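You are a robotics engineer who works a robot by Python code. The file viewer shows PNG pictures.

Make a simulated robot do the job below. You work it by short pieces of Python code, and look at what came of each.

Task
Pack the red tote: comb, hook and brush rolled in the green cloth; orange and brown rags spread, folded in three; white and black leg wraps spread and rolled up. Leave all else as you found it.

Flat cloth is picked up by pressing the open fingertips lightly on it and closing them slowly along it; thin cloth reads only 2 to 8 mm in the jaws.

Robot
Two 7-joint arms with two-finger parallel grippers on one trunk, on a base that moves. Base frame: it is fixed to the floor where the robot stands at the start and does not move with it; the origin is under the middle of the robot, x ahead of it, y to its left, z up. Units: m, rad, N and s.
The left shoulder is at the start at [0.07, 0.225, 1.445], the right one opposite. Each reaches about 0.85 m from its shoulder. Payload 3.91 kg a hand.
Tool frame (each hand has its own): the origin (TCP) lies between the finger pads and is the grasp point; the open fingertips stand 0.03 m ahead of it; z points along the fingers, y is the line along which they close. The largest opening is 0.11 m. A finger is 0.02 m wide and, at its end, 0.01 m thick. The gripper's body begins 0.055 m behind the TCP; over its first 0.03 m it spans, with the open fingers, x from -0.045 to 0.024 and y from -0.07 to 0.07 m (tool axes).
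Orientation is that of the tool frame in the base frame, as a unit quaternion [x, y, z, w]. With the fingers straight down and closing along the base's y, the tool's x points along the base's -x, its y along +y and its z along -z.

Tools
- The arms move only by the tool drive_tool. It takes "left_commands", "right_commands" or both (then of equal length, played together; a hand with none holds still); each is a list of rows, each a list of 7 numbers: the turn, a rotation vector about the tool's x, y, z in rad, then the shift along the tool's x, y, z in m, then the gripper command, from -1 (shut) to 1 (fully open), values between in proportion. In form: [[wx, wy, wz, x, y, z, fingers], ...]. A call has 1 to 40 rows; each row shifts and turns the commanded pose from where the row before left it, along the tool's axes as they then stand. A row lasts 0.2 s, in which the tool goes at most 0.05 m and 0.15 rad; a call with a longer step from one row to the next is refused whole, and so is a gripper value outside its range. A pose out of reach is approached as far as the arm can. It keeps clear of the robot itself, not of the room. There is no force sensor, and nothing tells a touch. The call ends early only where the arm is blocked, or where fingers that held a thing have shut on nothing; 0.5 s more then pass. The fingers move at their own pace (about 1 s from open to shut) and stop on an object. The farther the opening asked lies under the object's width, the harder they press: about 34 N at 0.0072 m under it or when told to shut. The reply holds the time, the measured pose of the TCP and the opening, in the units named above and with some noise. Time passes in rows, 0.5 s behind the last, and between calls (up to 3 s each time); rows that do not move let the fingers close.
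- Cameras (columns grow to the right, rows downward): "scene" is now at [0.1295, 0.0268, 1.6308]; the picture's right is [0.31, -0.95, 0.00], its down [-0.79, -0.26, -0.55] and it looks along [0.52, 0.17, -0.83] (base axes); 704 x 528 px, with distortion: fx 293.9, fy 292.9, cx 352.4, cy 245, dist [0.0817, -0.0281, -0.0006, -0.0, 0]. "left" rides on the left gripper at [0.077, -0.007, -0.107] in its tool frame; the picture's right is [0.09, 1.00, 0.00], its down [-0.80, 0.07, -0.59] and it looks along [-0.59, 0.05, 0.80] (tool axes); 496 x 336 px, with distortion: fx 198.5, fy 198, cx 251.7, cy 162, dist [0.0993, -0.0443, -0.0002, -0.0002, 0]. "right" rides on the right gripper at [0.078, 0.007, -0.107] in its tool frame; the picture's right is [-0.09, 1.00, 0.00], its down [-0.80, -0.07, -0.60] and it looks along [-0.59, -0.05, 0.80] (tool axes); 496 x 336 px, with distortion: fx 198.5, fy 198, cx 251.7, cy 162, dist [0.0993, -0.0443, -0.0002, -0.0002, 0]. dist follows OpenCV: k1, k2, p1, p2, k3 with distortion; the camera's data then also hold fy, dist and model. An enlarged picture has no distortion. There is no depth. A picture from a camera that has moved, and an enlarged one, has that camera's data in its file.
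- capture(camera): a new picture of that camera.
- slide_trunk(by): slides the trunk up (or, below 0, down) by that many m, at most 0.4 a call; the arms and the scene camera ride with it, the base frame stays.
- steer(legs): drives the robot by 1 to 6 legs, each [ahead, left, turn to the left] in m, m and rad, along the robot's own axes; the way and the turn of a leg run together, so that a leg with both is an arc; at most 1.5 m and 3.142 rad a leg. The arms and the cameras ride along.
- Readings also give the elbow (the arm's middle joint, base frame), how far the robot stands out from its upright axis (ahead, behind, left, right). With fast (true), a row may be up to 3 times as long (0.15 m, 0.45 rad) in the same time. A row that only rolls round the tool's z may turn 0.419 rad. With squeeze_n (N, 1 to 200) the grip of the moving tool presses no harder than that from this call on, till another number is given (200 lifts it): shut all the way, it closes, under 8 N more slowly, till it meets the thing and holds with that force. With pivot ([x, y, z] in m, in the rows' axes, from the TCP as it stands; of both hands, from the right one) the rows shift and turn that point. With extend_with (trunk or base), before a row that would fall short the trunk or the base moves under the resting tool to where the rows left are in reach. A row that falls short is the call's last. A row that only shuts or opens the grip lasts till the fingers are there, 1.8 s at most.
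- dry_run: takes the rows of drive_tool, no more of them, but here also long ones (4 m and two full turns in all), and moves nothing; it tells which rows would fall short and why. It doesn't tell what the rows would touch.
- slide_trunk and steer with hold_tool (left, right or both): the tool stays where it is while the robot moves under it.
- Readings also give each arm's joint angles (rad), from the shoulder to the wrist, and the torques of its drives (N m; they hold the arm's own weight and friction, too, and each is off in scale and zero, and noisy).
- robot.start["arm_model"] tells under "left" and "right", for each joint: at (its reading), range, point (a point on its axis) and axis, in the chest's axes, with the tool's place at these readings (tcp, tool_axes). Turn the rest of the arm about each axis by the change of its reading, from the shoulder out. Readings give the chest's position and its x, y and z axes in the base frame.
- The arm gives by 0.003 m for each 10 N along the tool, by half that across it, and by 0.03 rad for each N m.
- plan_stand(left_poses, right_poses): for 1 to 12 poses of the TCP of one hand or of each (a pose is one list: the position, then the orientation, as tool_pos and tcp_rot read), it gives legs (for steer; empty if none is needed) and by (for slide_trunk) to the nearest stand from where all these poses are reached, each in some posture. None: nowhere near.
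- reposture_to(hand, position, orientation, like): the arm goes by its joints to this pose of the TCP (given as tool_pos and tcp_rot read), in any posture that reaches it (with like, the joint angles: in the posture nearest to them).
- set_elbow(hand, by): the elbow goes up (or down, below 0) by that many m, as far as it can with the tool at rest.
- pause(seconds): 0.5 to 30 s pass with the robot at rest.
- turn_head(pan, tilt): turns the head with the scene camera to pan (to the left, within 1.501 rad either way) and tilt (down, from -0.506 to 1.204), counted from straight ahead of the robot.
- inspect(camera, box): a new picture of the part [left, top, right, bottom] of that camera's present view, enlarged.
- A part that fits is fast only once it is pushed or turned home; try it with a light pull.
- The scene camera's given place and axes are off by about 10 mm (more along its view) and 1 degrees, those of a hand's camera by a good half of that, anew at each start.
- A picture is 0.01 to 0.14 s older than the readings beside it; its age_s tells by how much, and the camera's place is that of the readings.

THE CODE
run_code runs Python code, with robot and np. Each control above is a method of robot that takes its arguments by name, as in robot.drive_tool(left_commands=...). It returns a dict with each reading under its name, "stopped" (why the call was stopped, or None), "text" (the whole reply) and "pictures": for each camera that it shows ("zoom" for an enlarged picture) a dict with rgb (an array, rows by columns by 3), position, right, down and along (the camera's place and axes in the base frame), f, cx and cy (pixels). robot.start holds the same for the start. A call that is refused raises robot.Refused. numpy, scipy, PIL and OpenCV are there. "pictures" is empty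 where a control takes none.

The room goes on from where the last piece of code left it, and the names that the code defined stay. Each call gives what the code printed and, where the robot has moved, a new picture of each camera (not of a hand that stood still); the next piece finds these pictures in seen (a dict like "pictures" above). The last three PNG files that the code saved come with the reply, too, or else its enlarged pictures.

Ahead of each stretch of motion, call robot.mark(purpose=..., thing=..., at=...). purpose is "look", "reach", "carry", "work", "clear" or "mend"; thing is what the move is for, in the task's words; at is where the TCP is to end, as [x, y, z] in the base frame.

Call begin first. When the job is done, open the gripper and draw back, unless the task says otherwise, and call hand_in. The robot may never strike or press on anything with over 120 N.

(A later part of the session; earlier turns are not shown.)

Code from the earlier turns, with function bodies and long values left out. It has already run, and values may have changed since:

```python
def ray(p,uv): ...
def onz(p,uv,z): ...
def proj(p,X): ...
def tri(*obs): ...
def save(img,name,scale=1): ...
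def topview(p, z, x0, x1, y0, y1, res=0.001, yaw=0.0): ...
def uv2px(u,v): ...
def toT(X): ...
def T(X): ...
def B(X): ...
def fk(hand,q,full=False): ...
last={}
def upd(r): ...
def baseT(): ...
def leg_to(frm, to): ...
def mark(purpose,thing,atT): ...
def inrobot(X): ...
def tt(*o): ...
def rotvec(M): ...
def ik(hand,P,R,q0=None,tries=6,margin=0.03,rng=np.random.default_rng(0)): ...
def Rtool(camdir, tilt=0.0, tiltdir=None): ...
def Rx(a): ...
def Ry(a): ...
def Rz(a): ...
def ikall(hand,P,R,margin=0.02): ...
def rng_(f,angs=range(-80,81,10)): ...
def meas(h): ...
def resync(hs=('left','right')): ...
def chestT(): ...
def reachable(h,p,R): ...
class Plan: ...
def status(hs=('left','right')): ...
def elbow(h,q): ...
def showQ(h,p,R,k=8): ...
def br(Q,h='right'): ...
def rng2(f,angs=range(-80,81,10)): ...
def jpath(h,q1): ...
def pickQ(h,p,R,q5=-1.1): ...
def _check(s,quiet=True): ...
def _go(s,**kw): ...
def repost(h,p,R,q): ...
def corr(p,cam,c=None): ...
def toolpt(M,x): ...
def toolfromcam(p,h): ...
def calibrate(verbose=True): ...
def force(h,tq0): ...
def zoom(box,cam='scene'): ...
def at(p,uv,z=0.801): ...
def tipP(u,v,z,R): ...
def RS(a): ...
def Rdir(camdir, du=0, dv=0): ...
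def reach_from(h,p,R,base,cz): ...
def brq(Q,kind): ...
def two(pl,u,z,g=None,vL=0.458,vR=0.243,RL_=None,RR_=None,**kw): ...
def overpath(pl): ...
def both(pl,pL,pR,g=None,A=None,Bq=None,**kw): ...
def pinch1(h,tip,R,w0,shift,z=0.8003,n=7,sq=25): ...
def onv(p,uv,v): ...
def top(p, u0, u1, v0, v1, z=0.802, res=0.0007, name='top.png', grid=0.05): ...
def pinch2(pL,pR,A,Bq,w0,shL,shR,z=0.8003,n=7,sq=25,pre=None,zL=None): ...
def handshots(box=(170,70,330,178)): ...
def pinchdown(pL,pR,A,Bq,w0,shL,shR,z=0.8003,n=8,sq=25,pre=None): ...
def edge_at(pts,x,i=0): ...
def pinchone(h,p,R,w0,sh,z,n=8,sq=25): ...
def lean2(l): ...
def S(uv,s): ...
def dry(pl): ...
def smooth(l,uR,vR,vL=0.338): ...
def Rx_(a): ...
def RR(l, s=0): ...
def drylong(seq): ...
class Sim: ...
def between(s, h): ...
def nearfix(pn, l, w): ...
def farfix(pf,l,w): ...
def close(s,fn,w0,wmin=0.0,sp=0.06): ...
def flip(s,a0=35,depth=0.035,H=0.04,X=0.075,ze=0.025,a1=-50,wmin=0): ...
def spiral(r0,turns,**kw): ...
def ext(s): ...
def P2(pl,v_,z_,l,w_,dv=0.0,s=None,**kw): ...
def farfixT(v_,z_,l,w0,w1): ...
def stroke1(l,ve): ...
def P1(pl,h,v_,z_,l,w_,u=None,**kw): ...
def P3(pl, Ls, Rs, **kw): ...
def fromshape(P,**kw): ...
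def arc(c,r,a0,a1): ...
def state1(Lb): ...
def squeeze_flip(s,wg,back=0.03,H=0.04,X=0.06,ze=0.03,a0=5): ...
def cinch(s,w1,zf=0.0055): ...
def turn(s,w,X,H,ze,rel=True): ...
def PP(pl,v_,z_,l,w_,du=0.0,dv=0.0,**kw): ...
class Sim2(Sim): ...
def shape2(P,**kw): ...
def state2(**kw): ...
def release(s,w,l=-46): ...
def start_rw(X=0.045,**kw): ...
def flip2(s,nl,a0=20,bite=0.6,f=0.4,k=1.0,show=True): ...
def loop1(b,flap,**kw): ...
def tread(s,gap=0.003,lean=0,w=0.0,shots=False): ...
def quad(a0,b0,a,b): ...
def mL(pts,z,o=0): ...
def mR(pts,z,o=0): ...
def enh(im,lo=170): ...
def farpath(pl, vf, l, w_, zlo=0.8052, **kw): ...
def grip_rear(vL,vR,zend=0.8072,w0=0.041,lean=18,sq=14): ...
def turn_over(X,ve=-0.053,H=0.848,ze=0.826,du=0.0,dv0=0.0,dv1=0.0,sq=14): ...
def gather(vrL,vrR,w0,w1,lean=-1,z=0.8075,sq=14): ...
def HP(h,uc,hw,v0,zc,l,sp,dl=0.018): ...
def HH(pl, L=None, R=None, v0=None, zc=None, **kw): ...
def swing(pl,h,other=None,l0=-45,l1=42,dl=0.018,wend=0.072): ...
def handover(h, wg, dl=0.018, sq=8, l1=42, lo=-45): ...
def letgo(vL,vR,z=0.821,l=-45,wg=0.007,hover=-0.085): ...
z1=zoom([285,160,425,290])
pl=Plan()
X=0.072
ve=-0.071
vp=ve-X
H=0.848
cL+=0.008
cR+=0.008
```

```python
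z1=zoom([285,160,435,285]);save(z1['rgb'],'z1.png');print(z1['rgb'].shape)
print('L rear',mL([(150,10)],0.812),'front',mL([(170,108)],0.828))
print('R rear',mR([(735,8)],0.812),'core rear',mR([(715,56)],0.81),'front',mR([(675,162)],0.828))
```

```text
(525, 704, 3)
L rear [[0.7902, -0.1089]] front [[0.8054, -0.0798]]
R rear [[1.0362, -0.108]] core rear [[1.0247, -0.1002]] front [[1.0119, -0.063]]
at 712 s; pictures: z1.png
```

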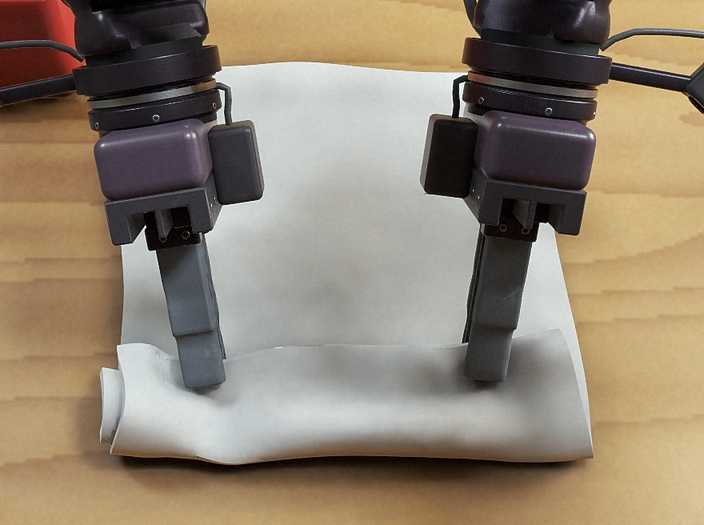

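```python
print('rear', [np.round(at(z1,q,0.812)[:2],3).tolist() for q in [(112,456),(180,458),(225,464),(350,456),(450,460),(520,462),(594,458)]])
print('front', [np.round(at(z1,q,0.83)[:2],3).tolist() for q in [(118,345),(150,345),(240,354),(300,346),(400,346),(460,344),(520,336),(562,331)]])
print('tail', [np.round(at(z1,q,0.804)[:2],3).tolist() for q in [(225,67),(300,62),(400,68),(460,72)]])
print('sides', [np.round(at(z1,q,0.804)[:2],3).tolist() for q in [(122,260),(121,330),(556,240),(576,340)]])
```

```text
rear [[0.793, -0.107], [0.828, -0.108], [0.85, -0.112], [0.913, -0.108], [0.963, -0.111], [0.999, -0.113], [1.036, -0.111]]
front [[0.795, -0.053], [0.812, -0.053], [0.858, -0.059], [0.889, -0.055], [0.94, -0.055], [0.97, -0.055], [1.001, -0.051], [1.023, -0.048]]
tail [[0.843, 0.152], [0.889, 0.155], [0.949, 0.15], [0.986, 0.146]]
sides [[0.789, 0.015], [0.792, -0.03], [1.032, 0.024], [1.036, -0.039]]
at 712 s; pictures: none, as the robot has not moved
```

```python
def letgo2(vL,vR,z=0.820,l=-46,wg=0.007,hover=-0.085,zh=0.868):
    vm=(vL+vR)/2;dv=(vR-vL)/2;pl=Plan();P2(pl,vm,z,l,0.0,dv=dv,v=0.008).hold(1)
    v2,z2=farfixT(vm,z,l,wg,0.015);P2(pl,v2+0.002,z2-0.002,l,0.015,dv=dv,n=2).hold(3)
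    P2(pl,vm+0.017,z+0.007,l+5,0.018,dv=dv,v=0.009);P2(pl,vm+0.032,z+0.03,l+16,0.026,dv=dv/2,v=0.025)
    P2(pl,(vm+hover)/2+0.02,zh+0.008,-5,0.04,v=0.03);P2(pl,hover,zh,18,0.042,v=0.03);pl.go(squeeze_n=14)
mark('work','white leg wrap',(0.91,-0.04,0.84))
letgo2(-0.062,-0.061,hover=-0.088)
a,b=handshots((170,10,340,125))
z1=zoom([285,160,435,285]);save(z1['rgb'],'z1.png')
```

```text
left at [ 0.8368 -0.095   0.8951] err mm [ 1.   2.1 -1.2] rot err [-0.     0.004 -0.002] w 0.0432 q [ 1.81  0.52 -2.08  2.24 -1.02 -0.37  1.6 ]
right at [ 0.9843 -0.0962  0.8956] err mm [ 0.1  1.  -0.7] rot err [ 0.     0.005 -0.006] w 0.0432 q [ 1.84  0.59 -2.12  2.27 -0.98 -0.38  1.56]
at 717 s; pictures: scene, right, left, hands.png, z1.png
```

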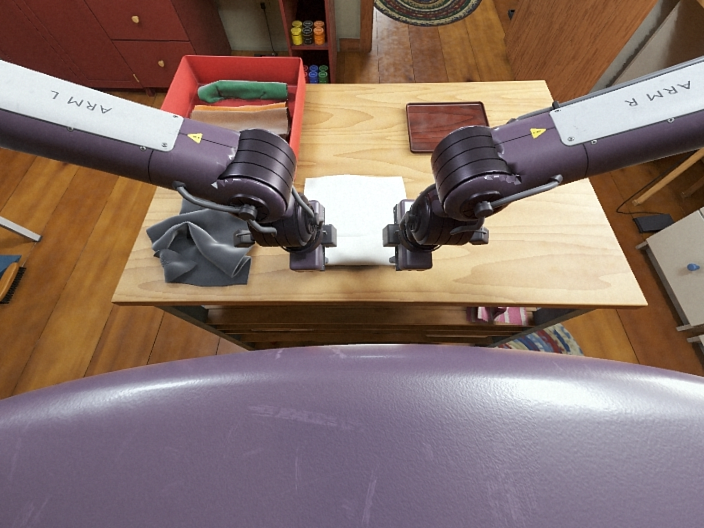

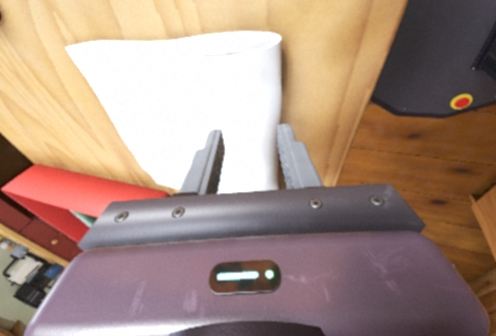

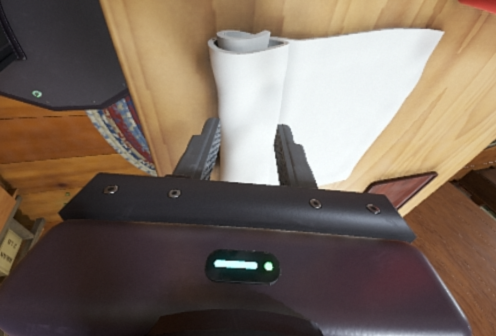

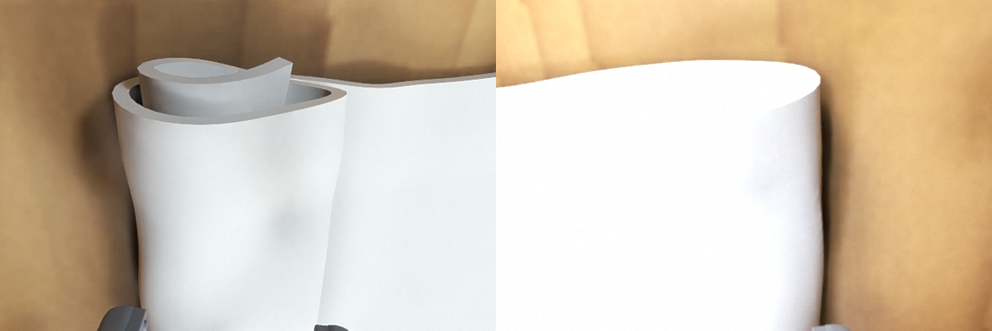

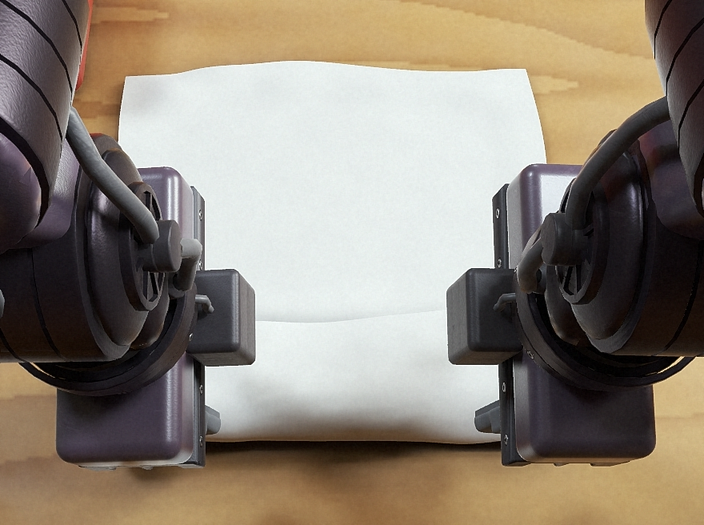

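```python
print('L rear',mL([(112,92),(122,160),(136,230),(140,300)],0.810))
print('L front',mL([(347,93),(338,180),(326,260)],0.810))
print('R rear',mR([(820,78),(820,160),(823,230),(823,300)],0.810))
print('rear', [np.round(at(z1,q,0.812)[:2],3).tolist() for q in [(212,441),(280,440),(350,439),(450,444),(495,441)]])
print('front', [np.round(at(z1,q,0.812)[:2],3).tolist() for q in [(260,320),(320,322),(400,315),(440,311)]])
print('tail', [np.round(at(z1,q,0.804)[:2],3).tolist() for q in [(126,76),(300,62),(400,68),(527,69)]])
```

```text
L rear [[0.7941, -0.1051], [0.8118, -0.1033], [0.8333, -0.1], [0.8589, -0.0995]]
L front [[0.7936, -0.0352], [0.8195, -0.0324], [0.8486, -0.0306]]
R rear [[1.0355, -0.0997], [1.0145, -0.1], [0.9932, -0.1012], [0.9679, -0.1016]]
rear [[0.843, -0.1], [0.878, -0.1], [0.913, -0.1], [0.964, -0.103], [0.987, -0.102]]
front [[0.867, -0.03], [0.899, -0.032], [0.942, -0.028], [0.963, -0.026]]
tail [[0.783, 0.146], [0.889, 0.155], [0.949, 0.149], [1.026, 0.147]]
at 717 s; pictures: none, as the robot has not moved
```

```python
def flip(X,vp,H=0.848,du=0.0,dv=0.0,ze=0.826):
    pl=Plan();ve=vp+X
    PP(pl,vp+0.008,0.815,14,0.0,dv=dv,v=0.018)
    for f,v_,z_,l in[(0,vp,0.822,8),(0.2,vp+0.12*X,H-0.009,-8),(0.5,vp+0.43*X,H,-26),(0.8,vp+0.78*X,H-0.007,-40),(1,ve,ze,-46)]:
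        PP(pl,v_,z_,l,0.0,du=du*f,dv=dv,v=0.02)
    pl.go(squeeze_n=14)
mark('reach','white leg wrap',(0.91,-0.105,0.837))
grip_rear(-0.101,-0.101)
print(last['left_width'],last['right_width'])
mark('work','white leg wrap',(0.91,-0.04,0.847))
flip(0.074,-0.134,H=0.850)
a,b=handshots((170,30,370,165))
z1=zoom([285,160,435,285]);save(z1['rgb'],'z1.png')
```

```text
left at [ 0.8372 -0.1033  0.8378] err mm [1.4 1.9 2.3] rot err [ 0.008  0.002 -0.002] w 0.0153 q [ 1.67  0.48 -2.17  2.15 -0.89 -0.52  1.5 ]
right at [ 0.983  -0.1046  0.8376] err mm [-1.2  0.5  2.1] rot err [ 0.005  0.006 -0.001] w 0.013 q [ 1.69  0.55 -2.21  2.19 -0.85 -0.53  1.46]
0.0153 0.013
left at [ 0.8367 -0.037   0.8451] err mm [ 0.9  1.7 -1.5] rot err [ 0.004  0.003 -0.003] w 0.0125 q [ 1.58 -0.09 -2.51  0.91 -1.23  1.31  0.87]
right at [ 0.9843 -0.0372  0.8461] err mm [ 0.1  1.5 -0.5] rot err [ 0.004  0.004 -0.008] w 0.0055 q [ 1.6  -0.02 -2.5   0.97 -1.2   1.28  0.88]
at 724 s; pictures: scene, right, left, hands.png, z1.png
```

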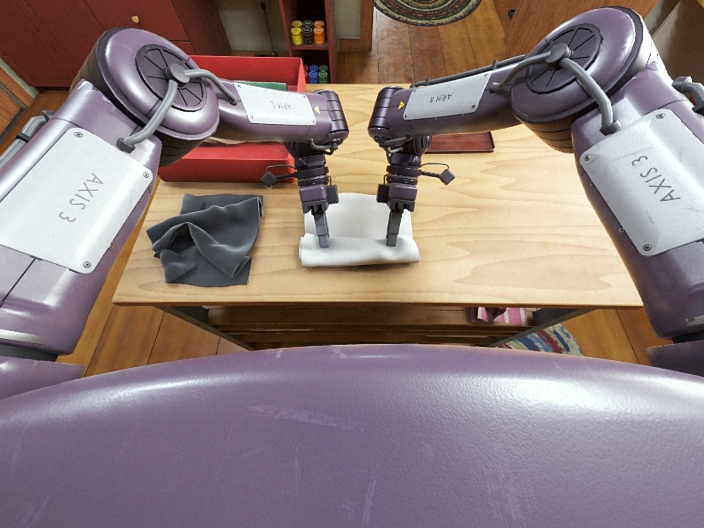

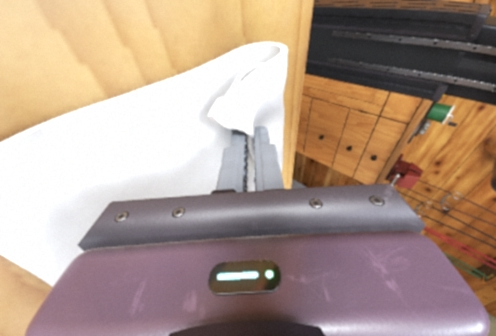

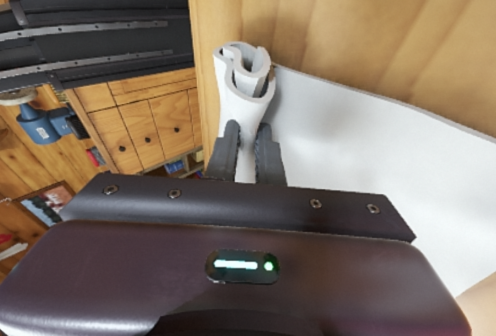

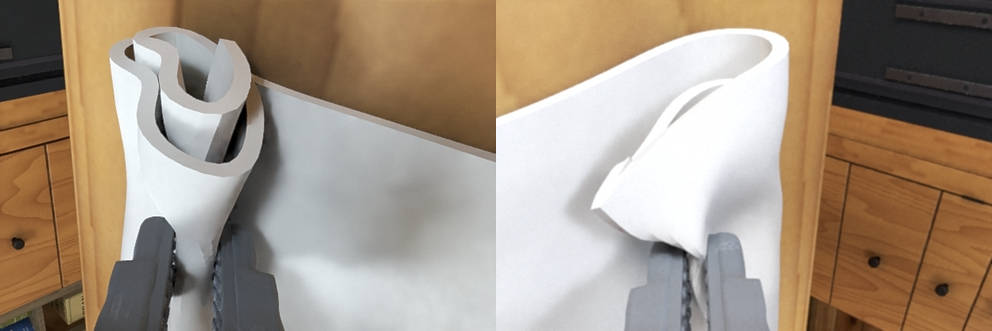

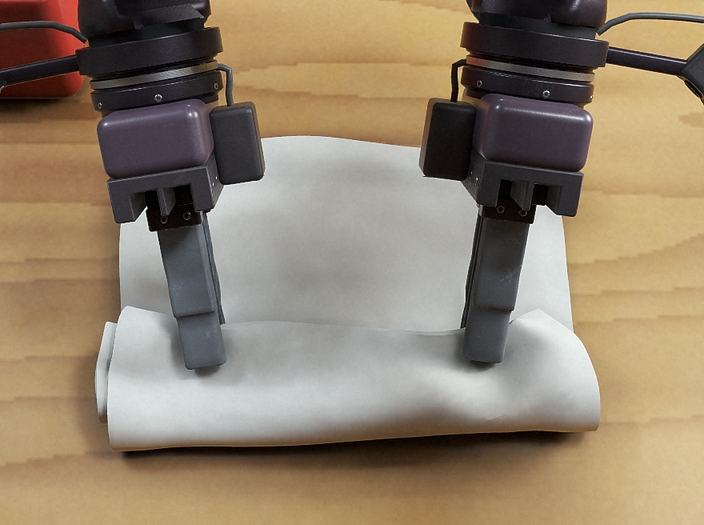

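```python
print('rear', [np.round(at(z1,q,0.812)[:2],3).tolist() for q in [(110,448),(200,446),(350,442),(450,433),(520,430),(598,429)]])
print('tail', [np.round(at(z1,q,0.804)[:2],3).tolist() for q in [(265,139),(320,136),(410,148)]])
print('L rear',mL([(160,28)],0.812),'R rear',mR([(745,29)],0.812))
def letgo2(vL,vR,z=0.820,l=-46,wL=0.007,wR=0.007,hover=-0.085,zh=0.868):
    pl=Plan();P3(pl,(vL,z,l,0.0),(vR,z,l,0.0),v=0.008).hold(1)
    def o(v_,wg):
        v2,z2=farfixT(v_,z,l,wg,wg+0.009);return (v2+0.002,z2-0.002,l,wg+0.009)
    P3(pl,o(vL,wL),o(vR,wR),n=2).hold(3)
    vm=(vL+vR)/2;dv=(vR-vL)/2
    P3(pl,(vL+0.017,z+0.008,l+5,wL+0.012),(vR+0.017,z+0.008,l+5,wR+0.012),v=0.009);P2(pl,vm+0.032,z+0.032,l+16,0.028,dv=dv/2,v=0.025)
    P2(pl,(vm+hover)/2+0.02,zh+0.008,-5,0.04,v=0.03);P2(pl,hover,zh,18,0.042,v=0.03);pl.go(squeeze_n=14)
mark('work','white leg wrap',(0.91,-0.03,0.84))
letgo2(-0.052,-0.053,z=0.822,wL=0.0125,wR=0.007,hover=-0.082,zh=0.872)
a,b=handshots((170,10,340,125))
z1=zoom([285,160,435,285]);save(z1['rgb'],'z1.png')
```

```text
rear [[0.792, -0.102], [0.837, -0.102], [0.913, -0.101], [0.964, -0.096], [1.0, -0.095], [1.04, -0.095]]
tail [[0.868, 0.098], [0.9, 0.099], [0.953, 0.09]]
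L rear [[0.7877, -0.0919]] R rear [[1.0359, -0.1007]]
left at [ 0.8372 -0.0899  0.8996] err mm [ 1.4  1.3 -0.7] rot err [-0.     0.004 -0.002] w 0.0429 q [ 1.8   0.53 -2.06  2.22 -1.03 -0.36  1.58]
right at [ 0.9837 -0.0896  0.8994] err mm [-0.5  1.5 -0.9] rot err [-0.     0.    -0.004] w 0.0426 q [ 1.84  0.59 -2.11  2.25 -0.99 -0.36  1.55]
at 730 s; pictures: scene, right, left, hands.png, z1.png
```

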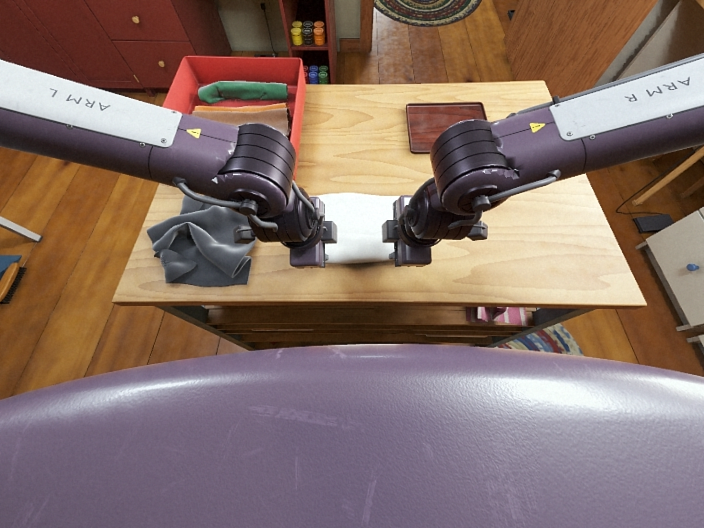

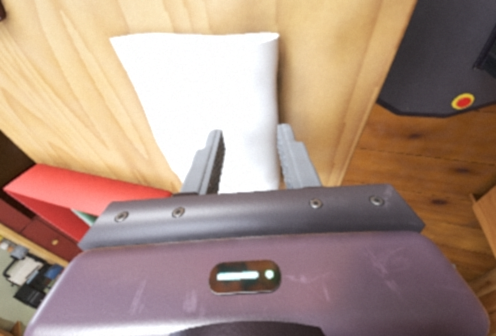

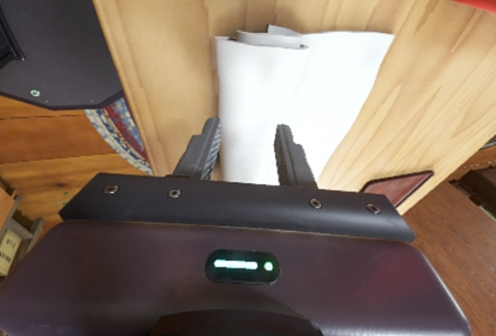

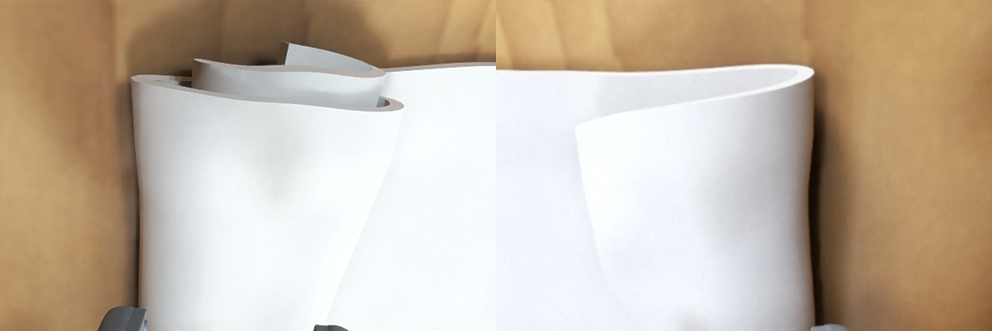

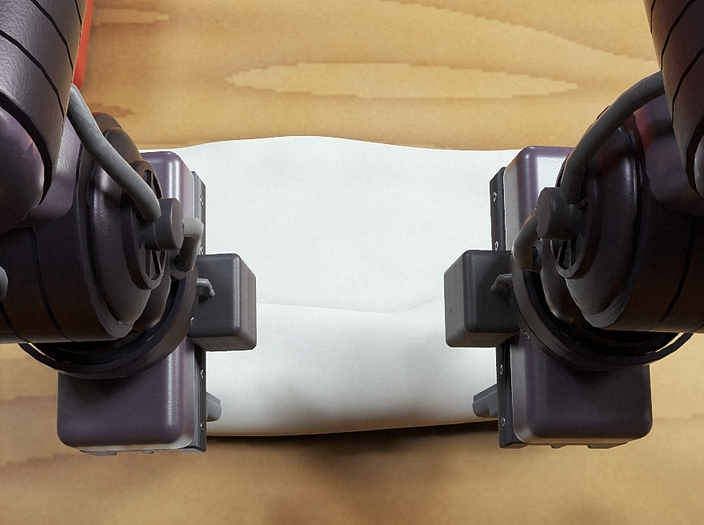

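```python
print('L rear',mL([(132,79),(135,160),(140,230),(139,300)],0.810))
print('L front',mL([(403,106),(380,190),(350,260)],0.810))
print('L core',mL([(193,62),(385,72)],0.814))
print('R rear',mR([(814,70),(812,160),(809,230),(815,300)],0.810))
print('R front',mR([(577,128),(590,200),(610,270)],0.810))
print('rear', [np.round(at(z1,q,0.812)[:2],3).tolist() for q in [(212,434),(280,436),(350,432),(420,426),(490,421)]])
print('front', [np.round(at(z1,q,0.812)[:2],3).tolist() for q in [(260,303),(320,307),(390,312),(440,299)]])
print('tail', [np.round(at(z1,q,0.804)[:2],3).tolist() for q in [(140,149),(190,146),(300,135),(400,146),(515,150)]])
```

```text
L rear [[0.7924, -0.0937], [0.8138, -0.0937], [0.8359, -0.0928], [0.862, -0.0939]]
L front [[0.7987, -0.007], [0.8256, -0.0075], [0.8522, -0.0128]]
L core [[0.7871, -0.0777], [0.7884, -0.0186]]
R rear [[1.036, -0.0909], [1.0125, -0.0904], [0.9906, -0.0895], [0.9648, -0.0917]]
R front [[1.021, -0.0132], [0.9974, -0.0111], [0.9703, -0.0119]]
rear [[0.843, -0.095], [0.878, -0.097], [0.914, -0.095], [0.949, -0.092], [0.985, -0.09]]
front [[0.867, -0.018], [0.899, -0.021], [0.937, -0.025], [0.964, -0.017]]
tail [[0.795, 0.092], [0.824, 0.093], [0.889, 0.1], [0.947, 0.091], [1.014, 0.087]]
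at 730 s; pictures: none, as the robot has not moved
```

```python
mark('reach','white leg wrap',(0.91,-0.097,0.837))
grip_rear(-0.093,-0.091,w0=0.046)
print(last['left_width'],last['right_width'])
mark('work','white leg wrap',(0.91,-0.04,0.847))
flip(0.076,-0.136,H=0.852)
a,b=handshots((170,30,370,165))
z1=zoom([285,160,435,285]);save(z1['rgb'],'z1.png')
```

```text
left at [ 0.8377 -0.0961  0.8385] err mm [1.9 1.1 3. ] rot err [ 0.011 -0.    -0.002] w 0.019 q [ 1.67  0.49 -2.16  2.14 -0.89 -0.51  1.49]
right at [ 0.9828 -0.0922  0.8389] err mm [-1.3  3.   3.4] rot err [ 0.019  0.006 -0.004] w 0.0221 q [ 1.7   0.55 -2.21  2.16 -0.84 -0.52  1.44]
0.019 0.0221
left at [ 0.8373 -0.0375  0.8467] err mm [1.5 1.1 0.1] rot err [0.005 0.    0.001] w 0.0122 q [ 1.58 -0.09 -2.5   0.9  -1.27  1.31  0.84]
right at [ 0.9832 -0.0373  0.8463] err mm [-1.   1.3 -0.3] rot err [ 0.007  0.002 -0.008] w 0.0148 q [ 1.61 -0.02 -2.49  0.97 -1.21  1.28  0.88]
at 737 s; pictures: scene, right, left, hands.png, z1.png
```

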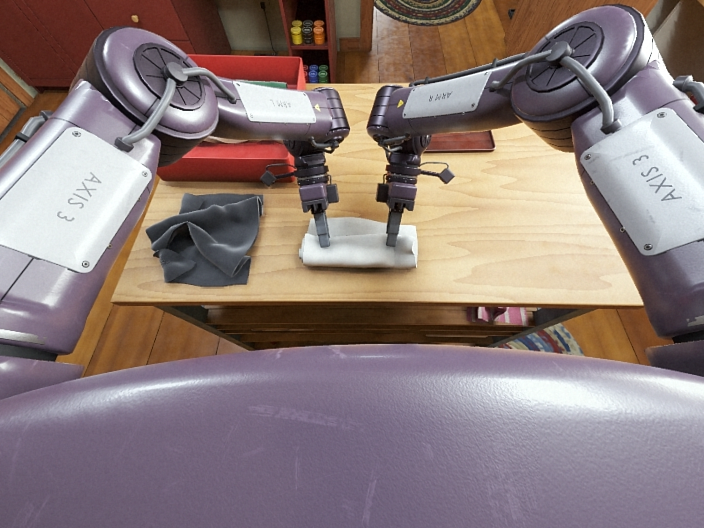

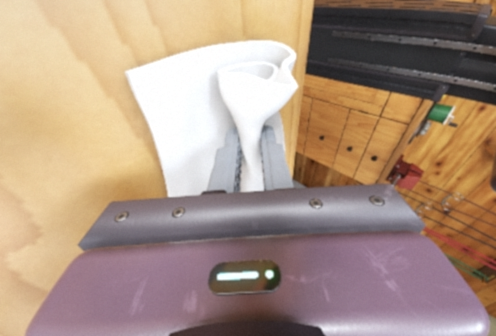

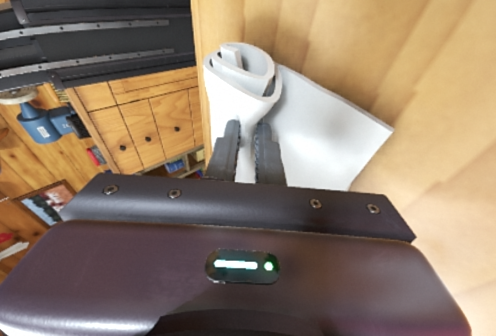

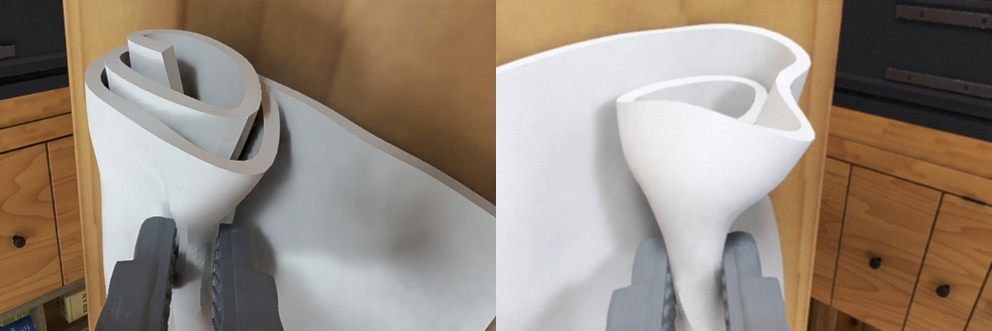

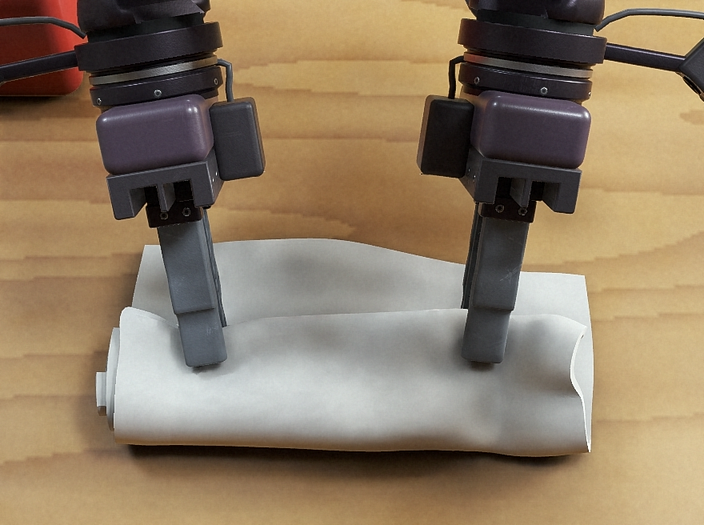

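```python
print('rear', [np.round(at(z1,q,0.812)[:2],3).tolist() for q in [(116,441),(200,444),(350,450),(450,451),(520,456),(588,453)]])
print('tail', [np.round(at(z1,q,0.804)[:2],3).tolist() for q in [(145,246),(230,242),(320,238),(440,260),(585,276)]])
mark('work','white leg wrap',(0.91,-0.03,0.84))
letgo2(-0.053,-0.049,z=0.825,wL=0.0125,wR=0.015,hover=-0.084,zh=0.876)
a,b=handshots((170,10,340,125))
z1=zoom([285,160,435,285]);save(z1['rgb'],'z1.png')
```

```text
rear [[0.795, -0.099], [0.837, -0.102], [0.913, -0.106], [0.963, -0.107], [0.998, -0.11], [1.033, -0.109]]
tail [[0.802, 0.023], [0.849, 0.025], [0.899, 0.026], [0.966, 0.011], [1.045, -0.001]]
left at [ 0.8376 -0.092   0.9039] err mm [ 1.7  1.1 -0.4] rot err [ 0.001  0.003 -0.002] w 0.0403 q [ 1.82  0.53 -2.05  2.24 -1.04 -0.35  1.6 ]
right at [ 0.9837 -0.0916  0.903 ] err mm [-0.5  1.6 -1.3] rot err [-0.002  0.007 -0.009] w 0.0432 q [ 1.85  0.6  -2.1   2.27 -1.   -0.36  1.56]
at 742 s; pictures: scene, right, left, hands.png, z1.png
```

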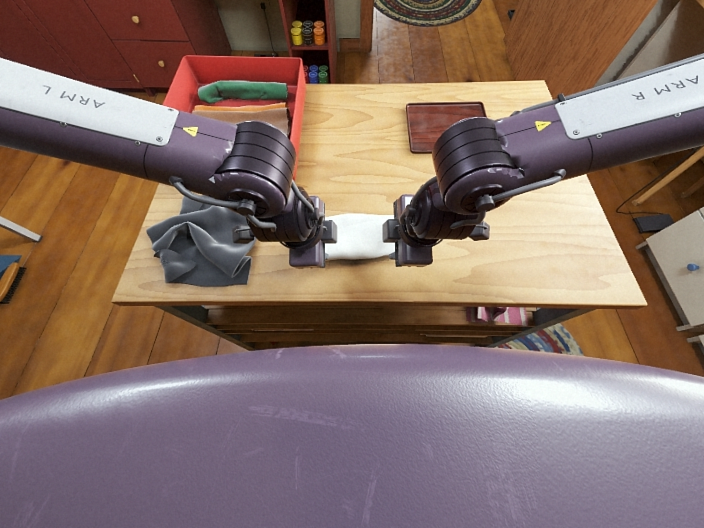

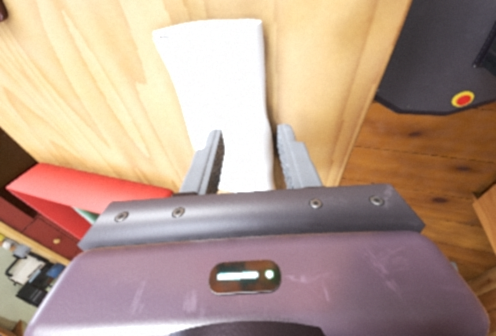

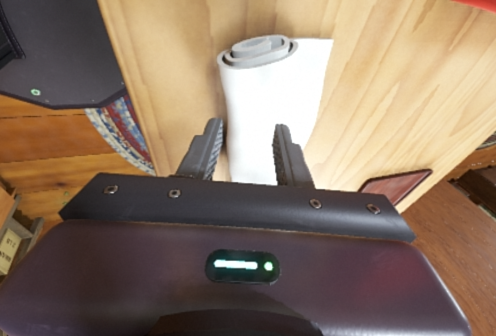

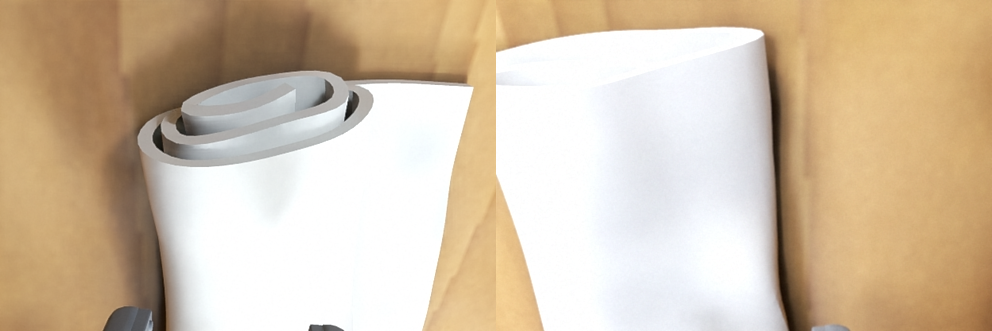

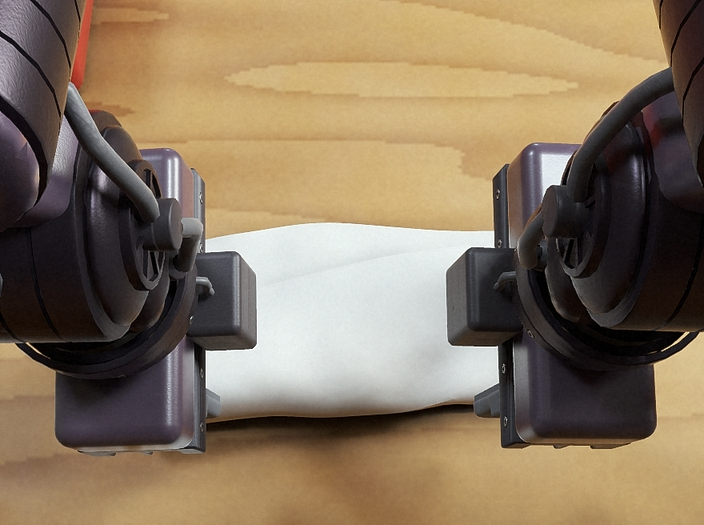

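```python
b=zoom([140,0,290,102],'right')
save(np.concatenate([a['rgb'],enh(b['rgb'],215)],1),'hands.png')
print('L rear',mL([(138,135),(148,200),(160,260),(164,310)],0.812))
print('L front',mL([(373,98)],0.812),'tail',mL([(473,87)],0.804))
print('rear', [np.round(at(z1,q,0.812)[:2],3).tolist() for q in [(215,421),(280,415),(350,416),(420,408),(465,403)]])
print('front', [np.round(at(z1,q,0.812)[:2],3).tolist() for q in [(260,285),(320,268),(390,255),(440,246)]])
print('tail', [np.round(at(z1,q,0.804)[:2],3).tolist() for q in [(210,238),(320,223),(400,228),(485,232)]])
z2=zoom([320,205,400,270]);save(enh(z2['rgb'],150),'z2.png')
```

```text
L rear [[0.8079, -0.0941], [0.8274, -0.0915], [0.8486, -0.0877], [0.8689, -0.0863]]
L front [[0.7974, -0.019]] tail [[0.7959, 0.0231]]
rear [[0.844, -0.088], [0.878, -0.086], [0.914, -0.087], [0.95, -0.083], [0.973, -0.08]]
front [[0.867, -0.008], [0.899, 0.003], [0.938, 0.01], [0.966, 0.016]]
tail [[0.838, 0.028], [0.9, 0.038], [0.945, 0.033], [0.992, 0.03]]
at 742 s; pictures: hands.png, z2.png
```

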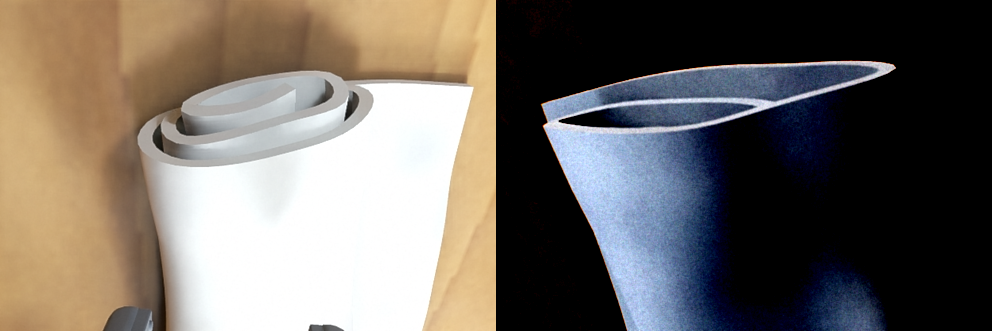

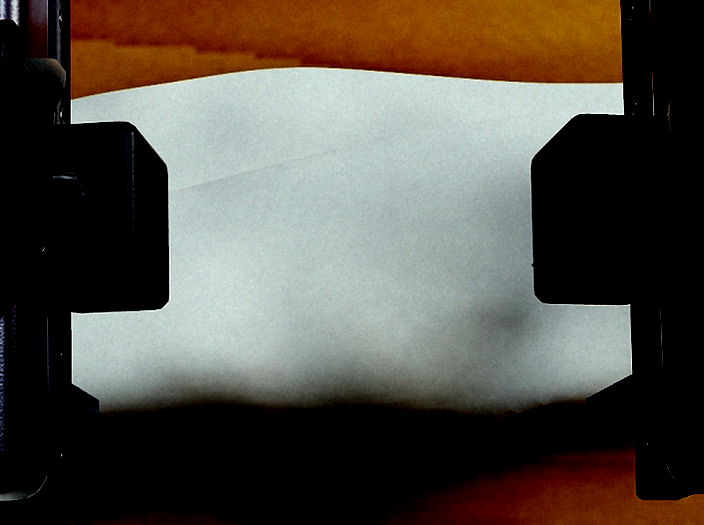

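```python
print('R rear',mR([(895,67)],0.808),'core rear',mR([(772,103)],0.812),'front',mR([(545,124)],0.812),'tail',mR([(541,104)],0.804))
print(np.round([at(b,(x-496,y),0.81)[:2] for x,y in [(895,67),(772,103),(545,124)]],3))
b=zoom([190,0,340,150],'right');save(np.concatenate([b['rgb'],enh(b['rgb'],200)],1),'hands.png');print(b['rgb'].shape)
```

```text
R rear [[1.0434, -0.0774]] core rear [[1.0376, -0.0456]] front [[1.034, 0.0267]] tail [[1.0373, 0.0324]]
[[ 1.044 -0.078]
 [ 1.037 -0.045]
 [ 1.034  0.028]]
(331, 496, 3)
at 742 s; pictures: hands.png
```

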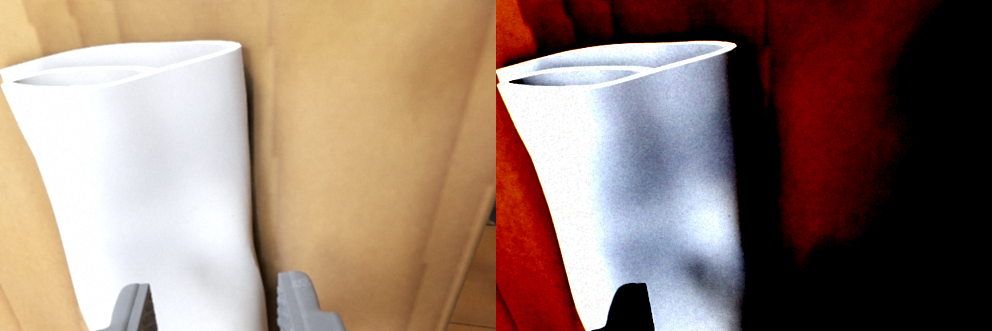

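```python
mark('mend','white leg wrap',(0.985,-0.06,0.845))
pl=Plan();u=0.988
P1(pl,'right',-0.04,0.868,5,0.088,u=u,v=0.03);P1(pl,'right',-0.018,0.845,0,0.088,u=u,v=0.025);P1(pl,'right',-0.018,0.8106,0,0.088,u=u,v=0.016).hold(1)
P1(pl,'right',-0.018,0.8106,0,0.036,u=u,n=5).hold(2)
P1(pl,'right',-0.028,0.826,2,0.036,u=u,v=0.012);P1(pl,'right',-0.052,0.826,4,0.036,u=u-0.003,v=0.014);P1(pl,'right',-0.063,0.814,4,0.036,u=u-0.004,v=0.012)
P1(pl,'right',-0.063,0.816,4,0.075,u=u-0.004,n=3).hold(2)
P1(pl,'right',-0.066,0.85,8,0.08,u=u-0.004,v=0.018);P1(pl,'right',-0.088,0.874,18,0.044,v=0.025)
print(len(pl.rows['right']) if hasattr(pl,'rows') else '')
pl.go(squeeze_n=9)
a,b=handshots((170,10,340,125))
z1=zoom([285,160,435,285]);save(z1['rgb'],'z1.png')
```

```text
Traceback (most recent call last):
  File "code242", line 8, in <module>
    print(len(pl.rows['right']) if hasattr(pl,'rows') else '')
              ~~~~~~~^^^^^^^^^
TypeError: 'method' object is not subscriptable
at 742 s; pictures: none, as the robot has not moved
```

```python
pl.go(squeeze_n=9)
a,b=handshots((170,10,340,125))
z1=zoom([285,160,435,285]);save(z1['rgb'],'z1.png')
```

```text
right at [ 0.983  -0.0954  0.9019] err mm [-1.2  1.7 -0.4] rot err [ 0.004  0.008 -0.007] w 0.0671 q [ 1.86  0.59 -2.11  2.28 -0.99 -0.37  1.57]
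at 754 s; pictures: scene, right, hands.png, z1.png
```

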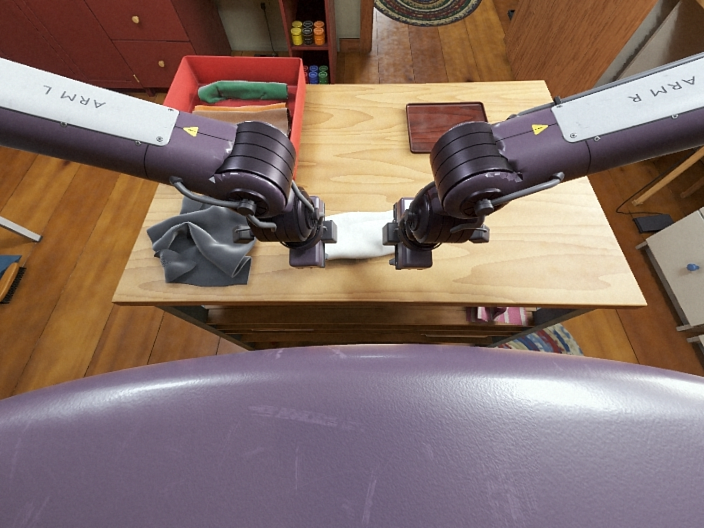

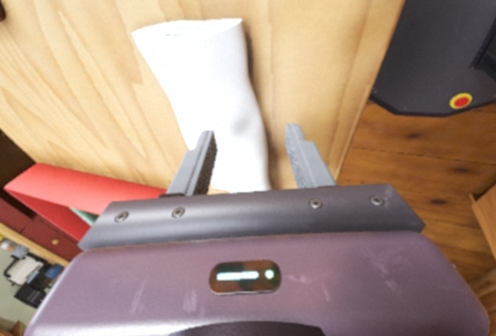

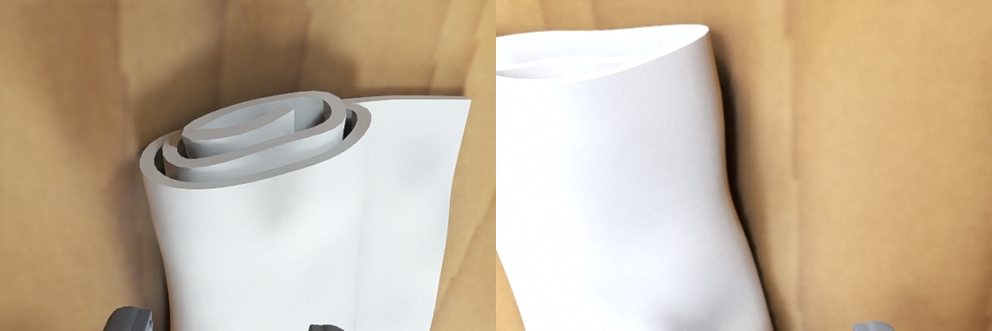

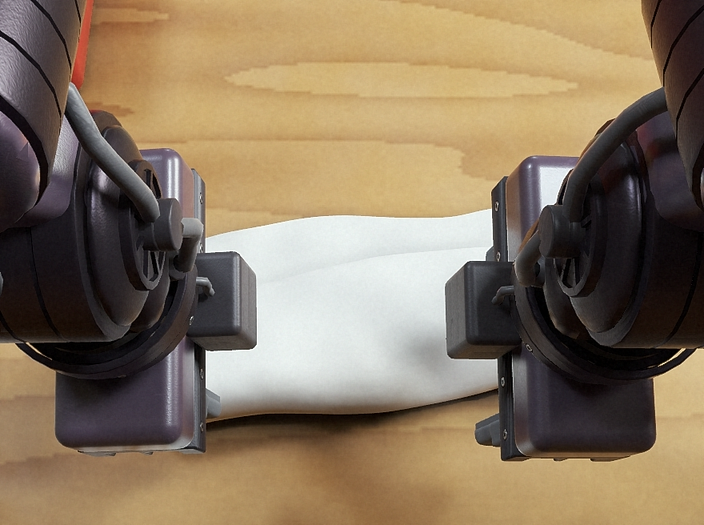

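```python
b=zoom([120,0,290,115],'right')
save(np.concatenate([b['rgb'],enh(b['rgb'],205)],1),'hands.png')
print('rear', [np.round(at(z1,q,0.812)[:2],3).tolist() for q in [(215,419),(280,413),(350,414),(420,406),(490,391)]])
print('front', [np.round(at(z1,q,0.812)[:2],3).tolist() for q in [(260,283),(320,268),(390,254),(440,250),(490,247)]])
print('tail', [np.round(at(z1,q,0.804)[:2],3).tolist() for q in [(210,236),(320,217),(400,218),(485,211)]])
```

```text
rear [[0.844, -0.087], [0.878, -0.084], [0.914, -0.085], [0.95, -0.081], [0.986, -0.073]]
front [[0.867, -0.006], [0.899, 0.003], [0.938, 0.011], [0.965, 0.013], [0.993, 0.015]]
tail [[0.838, 0.03], [0.9, 0.042], [0.945, 0.04], [0.993, 0.044]]
at 754 s; pictures: hands.png
```

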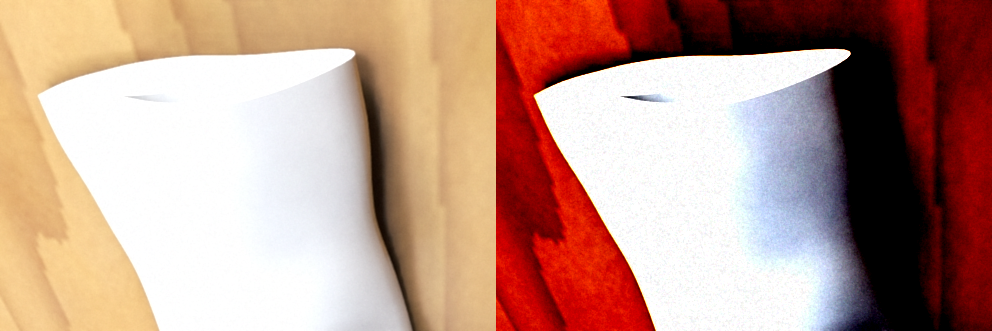

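```python
print('rear',mL([(355,52)],0.81) if False else np.round([at(b,q,0.81)[:2] for q in [(355,52),(368,130),(378,220),(410,325)]],3).tolist())
print('tail',np.round([at(b,q,0.804)[:2] for q in [(39,95),(130,260)]],3).tolist(),'front',np.round(at(b,(122,96),0.812)[:2],3))
b2=zoom([150,5,250,73],'right');b3=corr(robot.capture(camera='right')['pictures']['right'],'right')
save(np.concatenate([b2['rgb'],enh(b2['rgb'],205)],1),'hands.png');print(last['right_width'])
```

```text
rear [[1.046, -0.067], [1.027, -0.069], [1.0, -0.069], [0.962, -0.077]]
tail [[1.037, 0.052], [0.978, 0.042]] front [1.037 0.012]
0.0671
at 754 s; pictures: hands.png
```

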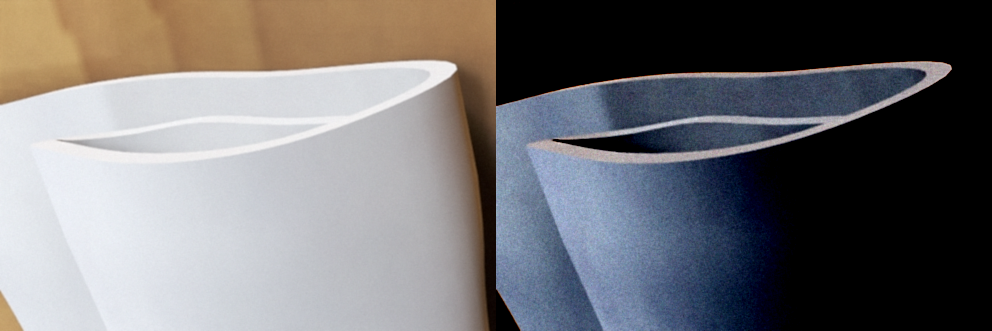

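```python
mark('reach','white leg wrap',(0.912,-0.085,0.837))
cL=0.842;cR=0.984
grip_rear(-0.089,-0.072,w0=0.043)
print(last['left_width'],last['right_width'])
mark('work','white leg wrap',(0.91,-0.04,0.847))
flip(0.076,-0.134,H=0.853,ze=0.828)
a,b=handshots((170,30,370,165))
z1=zoom([285,160,435,285]);save(z1['rgb'],'z1.png')
```

```text
left at [ 0.84   -0.0897  0.8405] err mm [2.2 3.5 5. ] rot err [ 0.02   0.001 -0.003] w 0.0221 q [ 1.67  0.48 -2.15  2.12 -0.9  -0.51  1.48]
right at [ 0.986 -0.073  0.84 ] err mm [-2.2  3.2  4.5] rot err [ 0.02   0.007 -0.008] w 0.0153 q [ 1.71  0.56 -2.21  2.12 -0.83 -0.48  1.4 ]
0.0221 0.0153
left at [ 0.8396 -0.0357  0.8488] err mm [1.8 0.9 0.2] rot err [ 0.001 -0.002 -0.005] w 0.0112 q [ 1.6  -0.09 -2.53  0.92 -1.19  1.34  0.9 ]
right at [ 0.9871 -0.0347  0.8489] err mm [-1.1  1.9  0.3] rot err [ 0.002  0.008 -0.005] w 0.0083 q [ 1.61 -0.03 -2.52  0.96 -1.2   1.31  0.87]
at 762 s; pictures: scene, right, left, hands.png, z1.png
```

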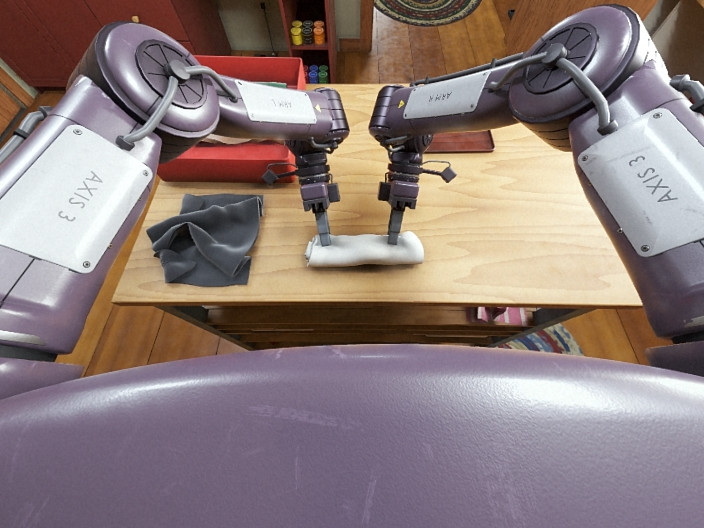

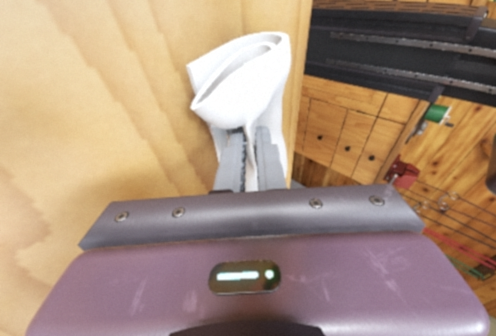

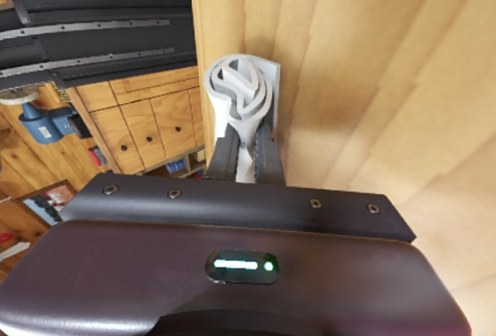

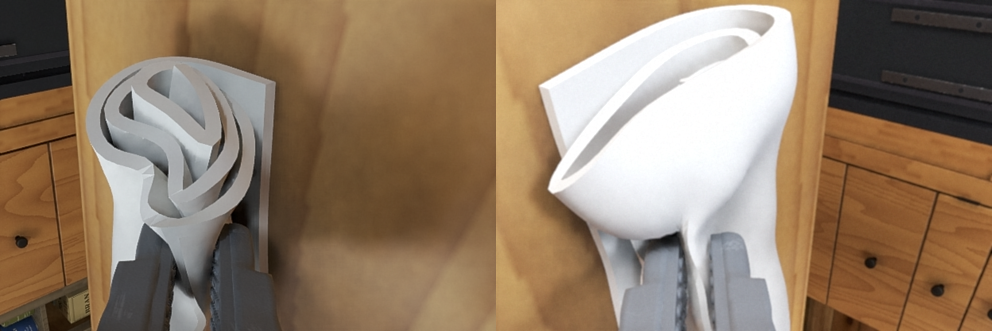

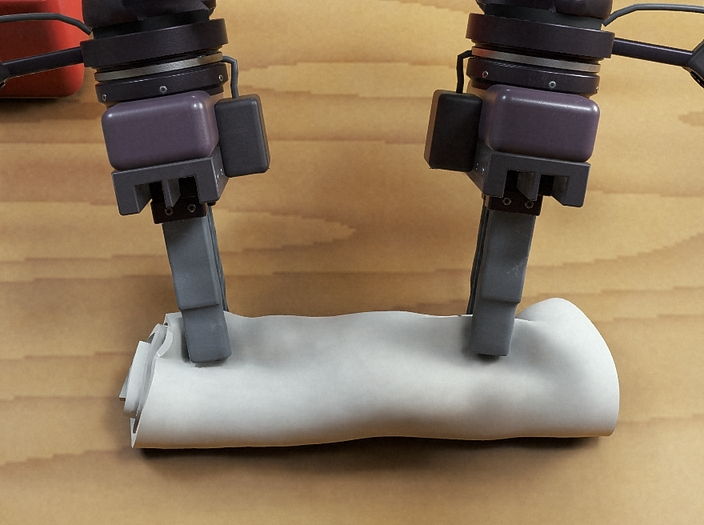

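```python
mark('clear','white leg wrap',(0.913,-0.06,0.905))
pl=Plan();l=-44;z=0.825;vL=-0.053;vR=-0.054
P3(pl,(vL,z,l,0.0),(vR,z,l,0.0),v=0.008)
def o(v_,wg):
    v2,z2=farfixT(v_,z,l,wg,wg+0.011);return (v2+0.003,z2-0.003,l,wg+0.011)
P3(pl,o(vL,0.011),o(vR,0.008),n=2).hold(3)
P2(pl,vL+0.009,z+0.011,l+8,0.026,v=0.008);P2(pl,vL+0.018,z+0.034,l+20,0.034,v=0.018)
P2(pl,-0.048,0.872,-8,0.07,v=0.025);P2(pl,-0.06,0.872,2,0.1,v=0.025);pl.go(squeeze_n=14)
a,b=handshots((160,20,340,142))
z1=zoom([285,160,435,285]);save(z1['rgb'],'z1.png')
```

```text
left at [ 0.8396 -0.06    0.9005] err mm [ 1.8  1.  -1.2] rot err [ 0.     0.002 -0.003] w 0.0996 q [ 1.8   0.51 -2.02  1.96 -1.04  0.06  1.42]
right at [ 0.9872 -0.0602  0.9008] err mm [-0.9  0.9 -0.9] rot err [ 0.001  0.005 -0.006] w 0.0996 q [ 1.83  0.58 -2.06  2.   -1.02  0.05  1.39]
at 771 s; pictures: scene, right, left, hands.png, z1.png
```

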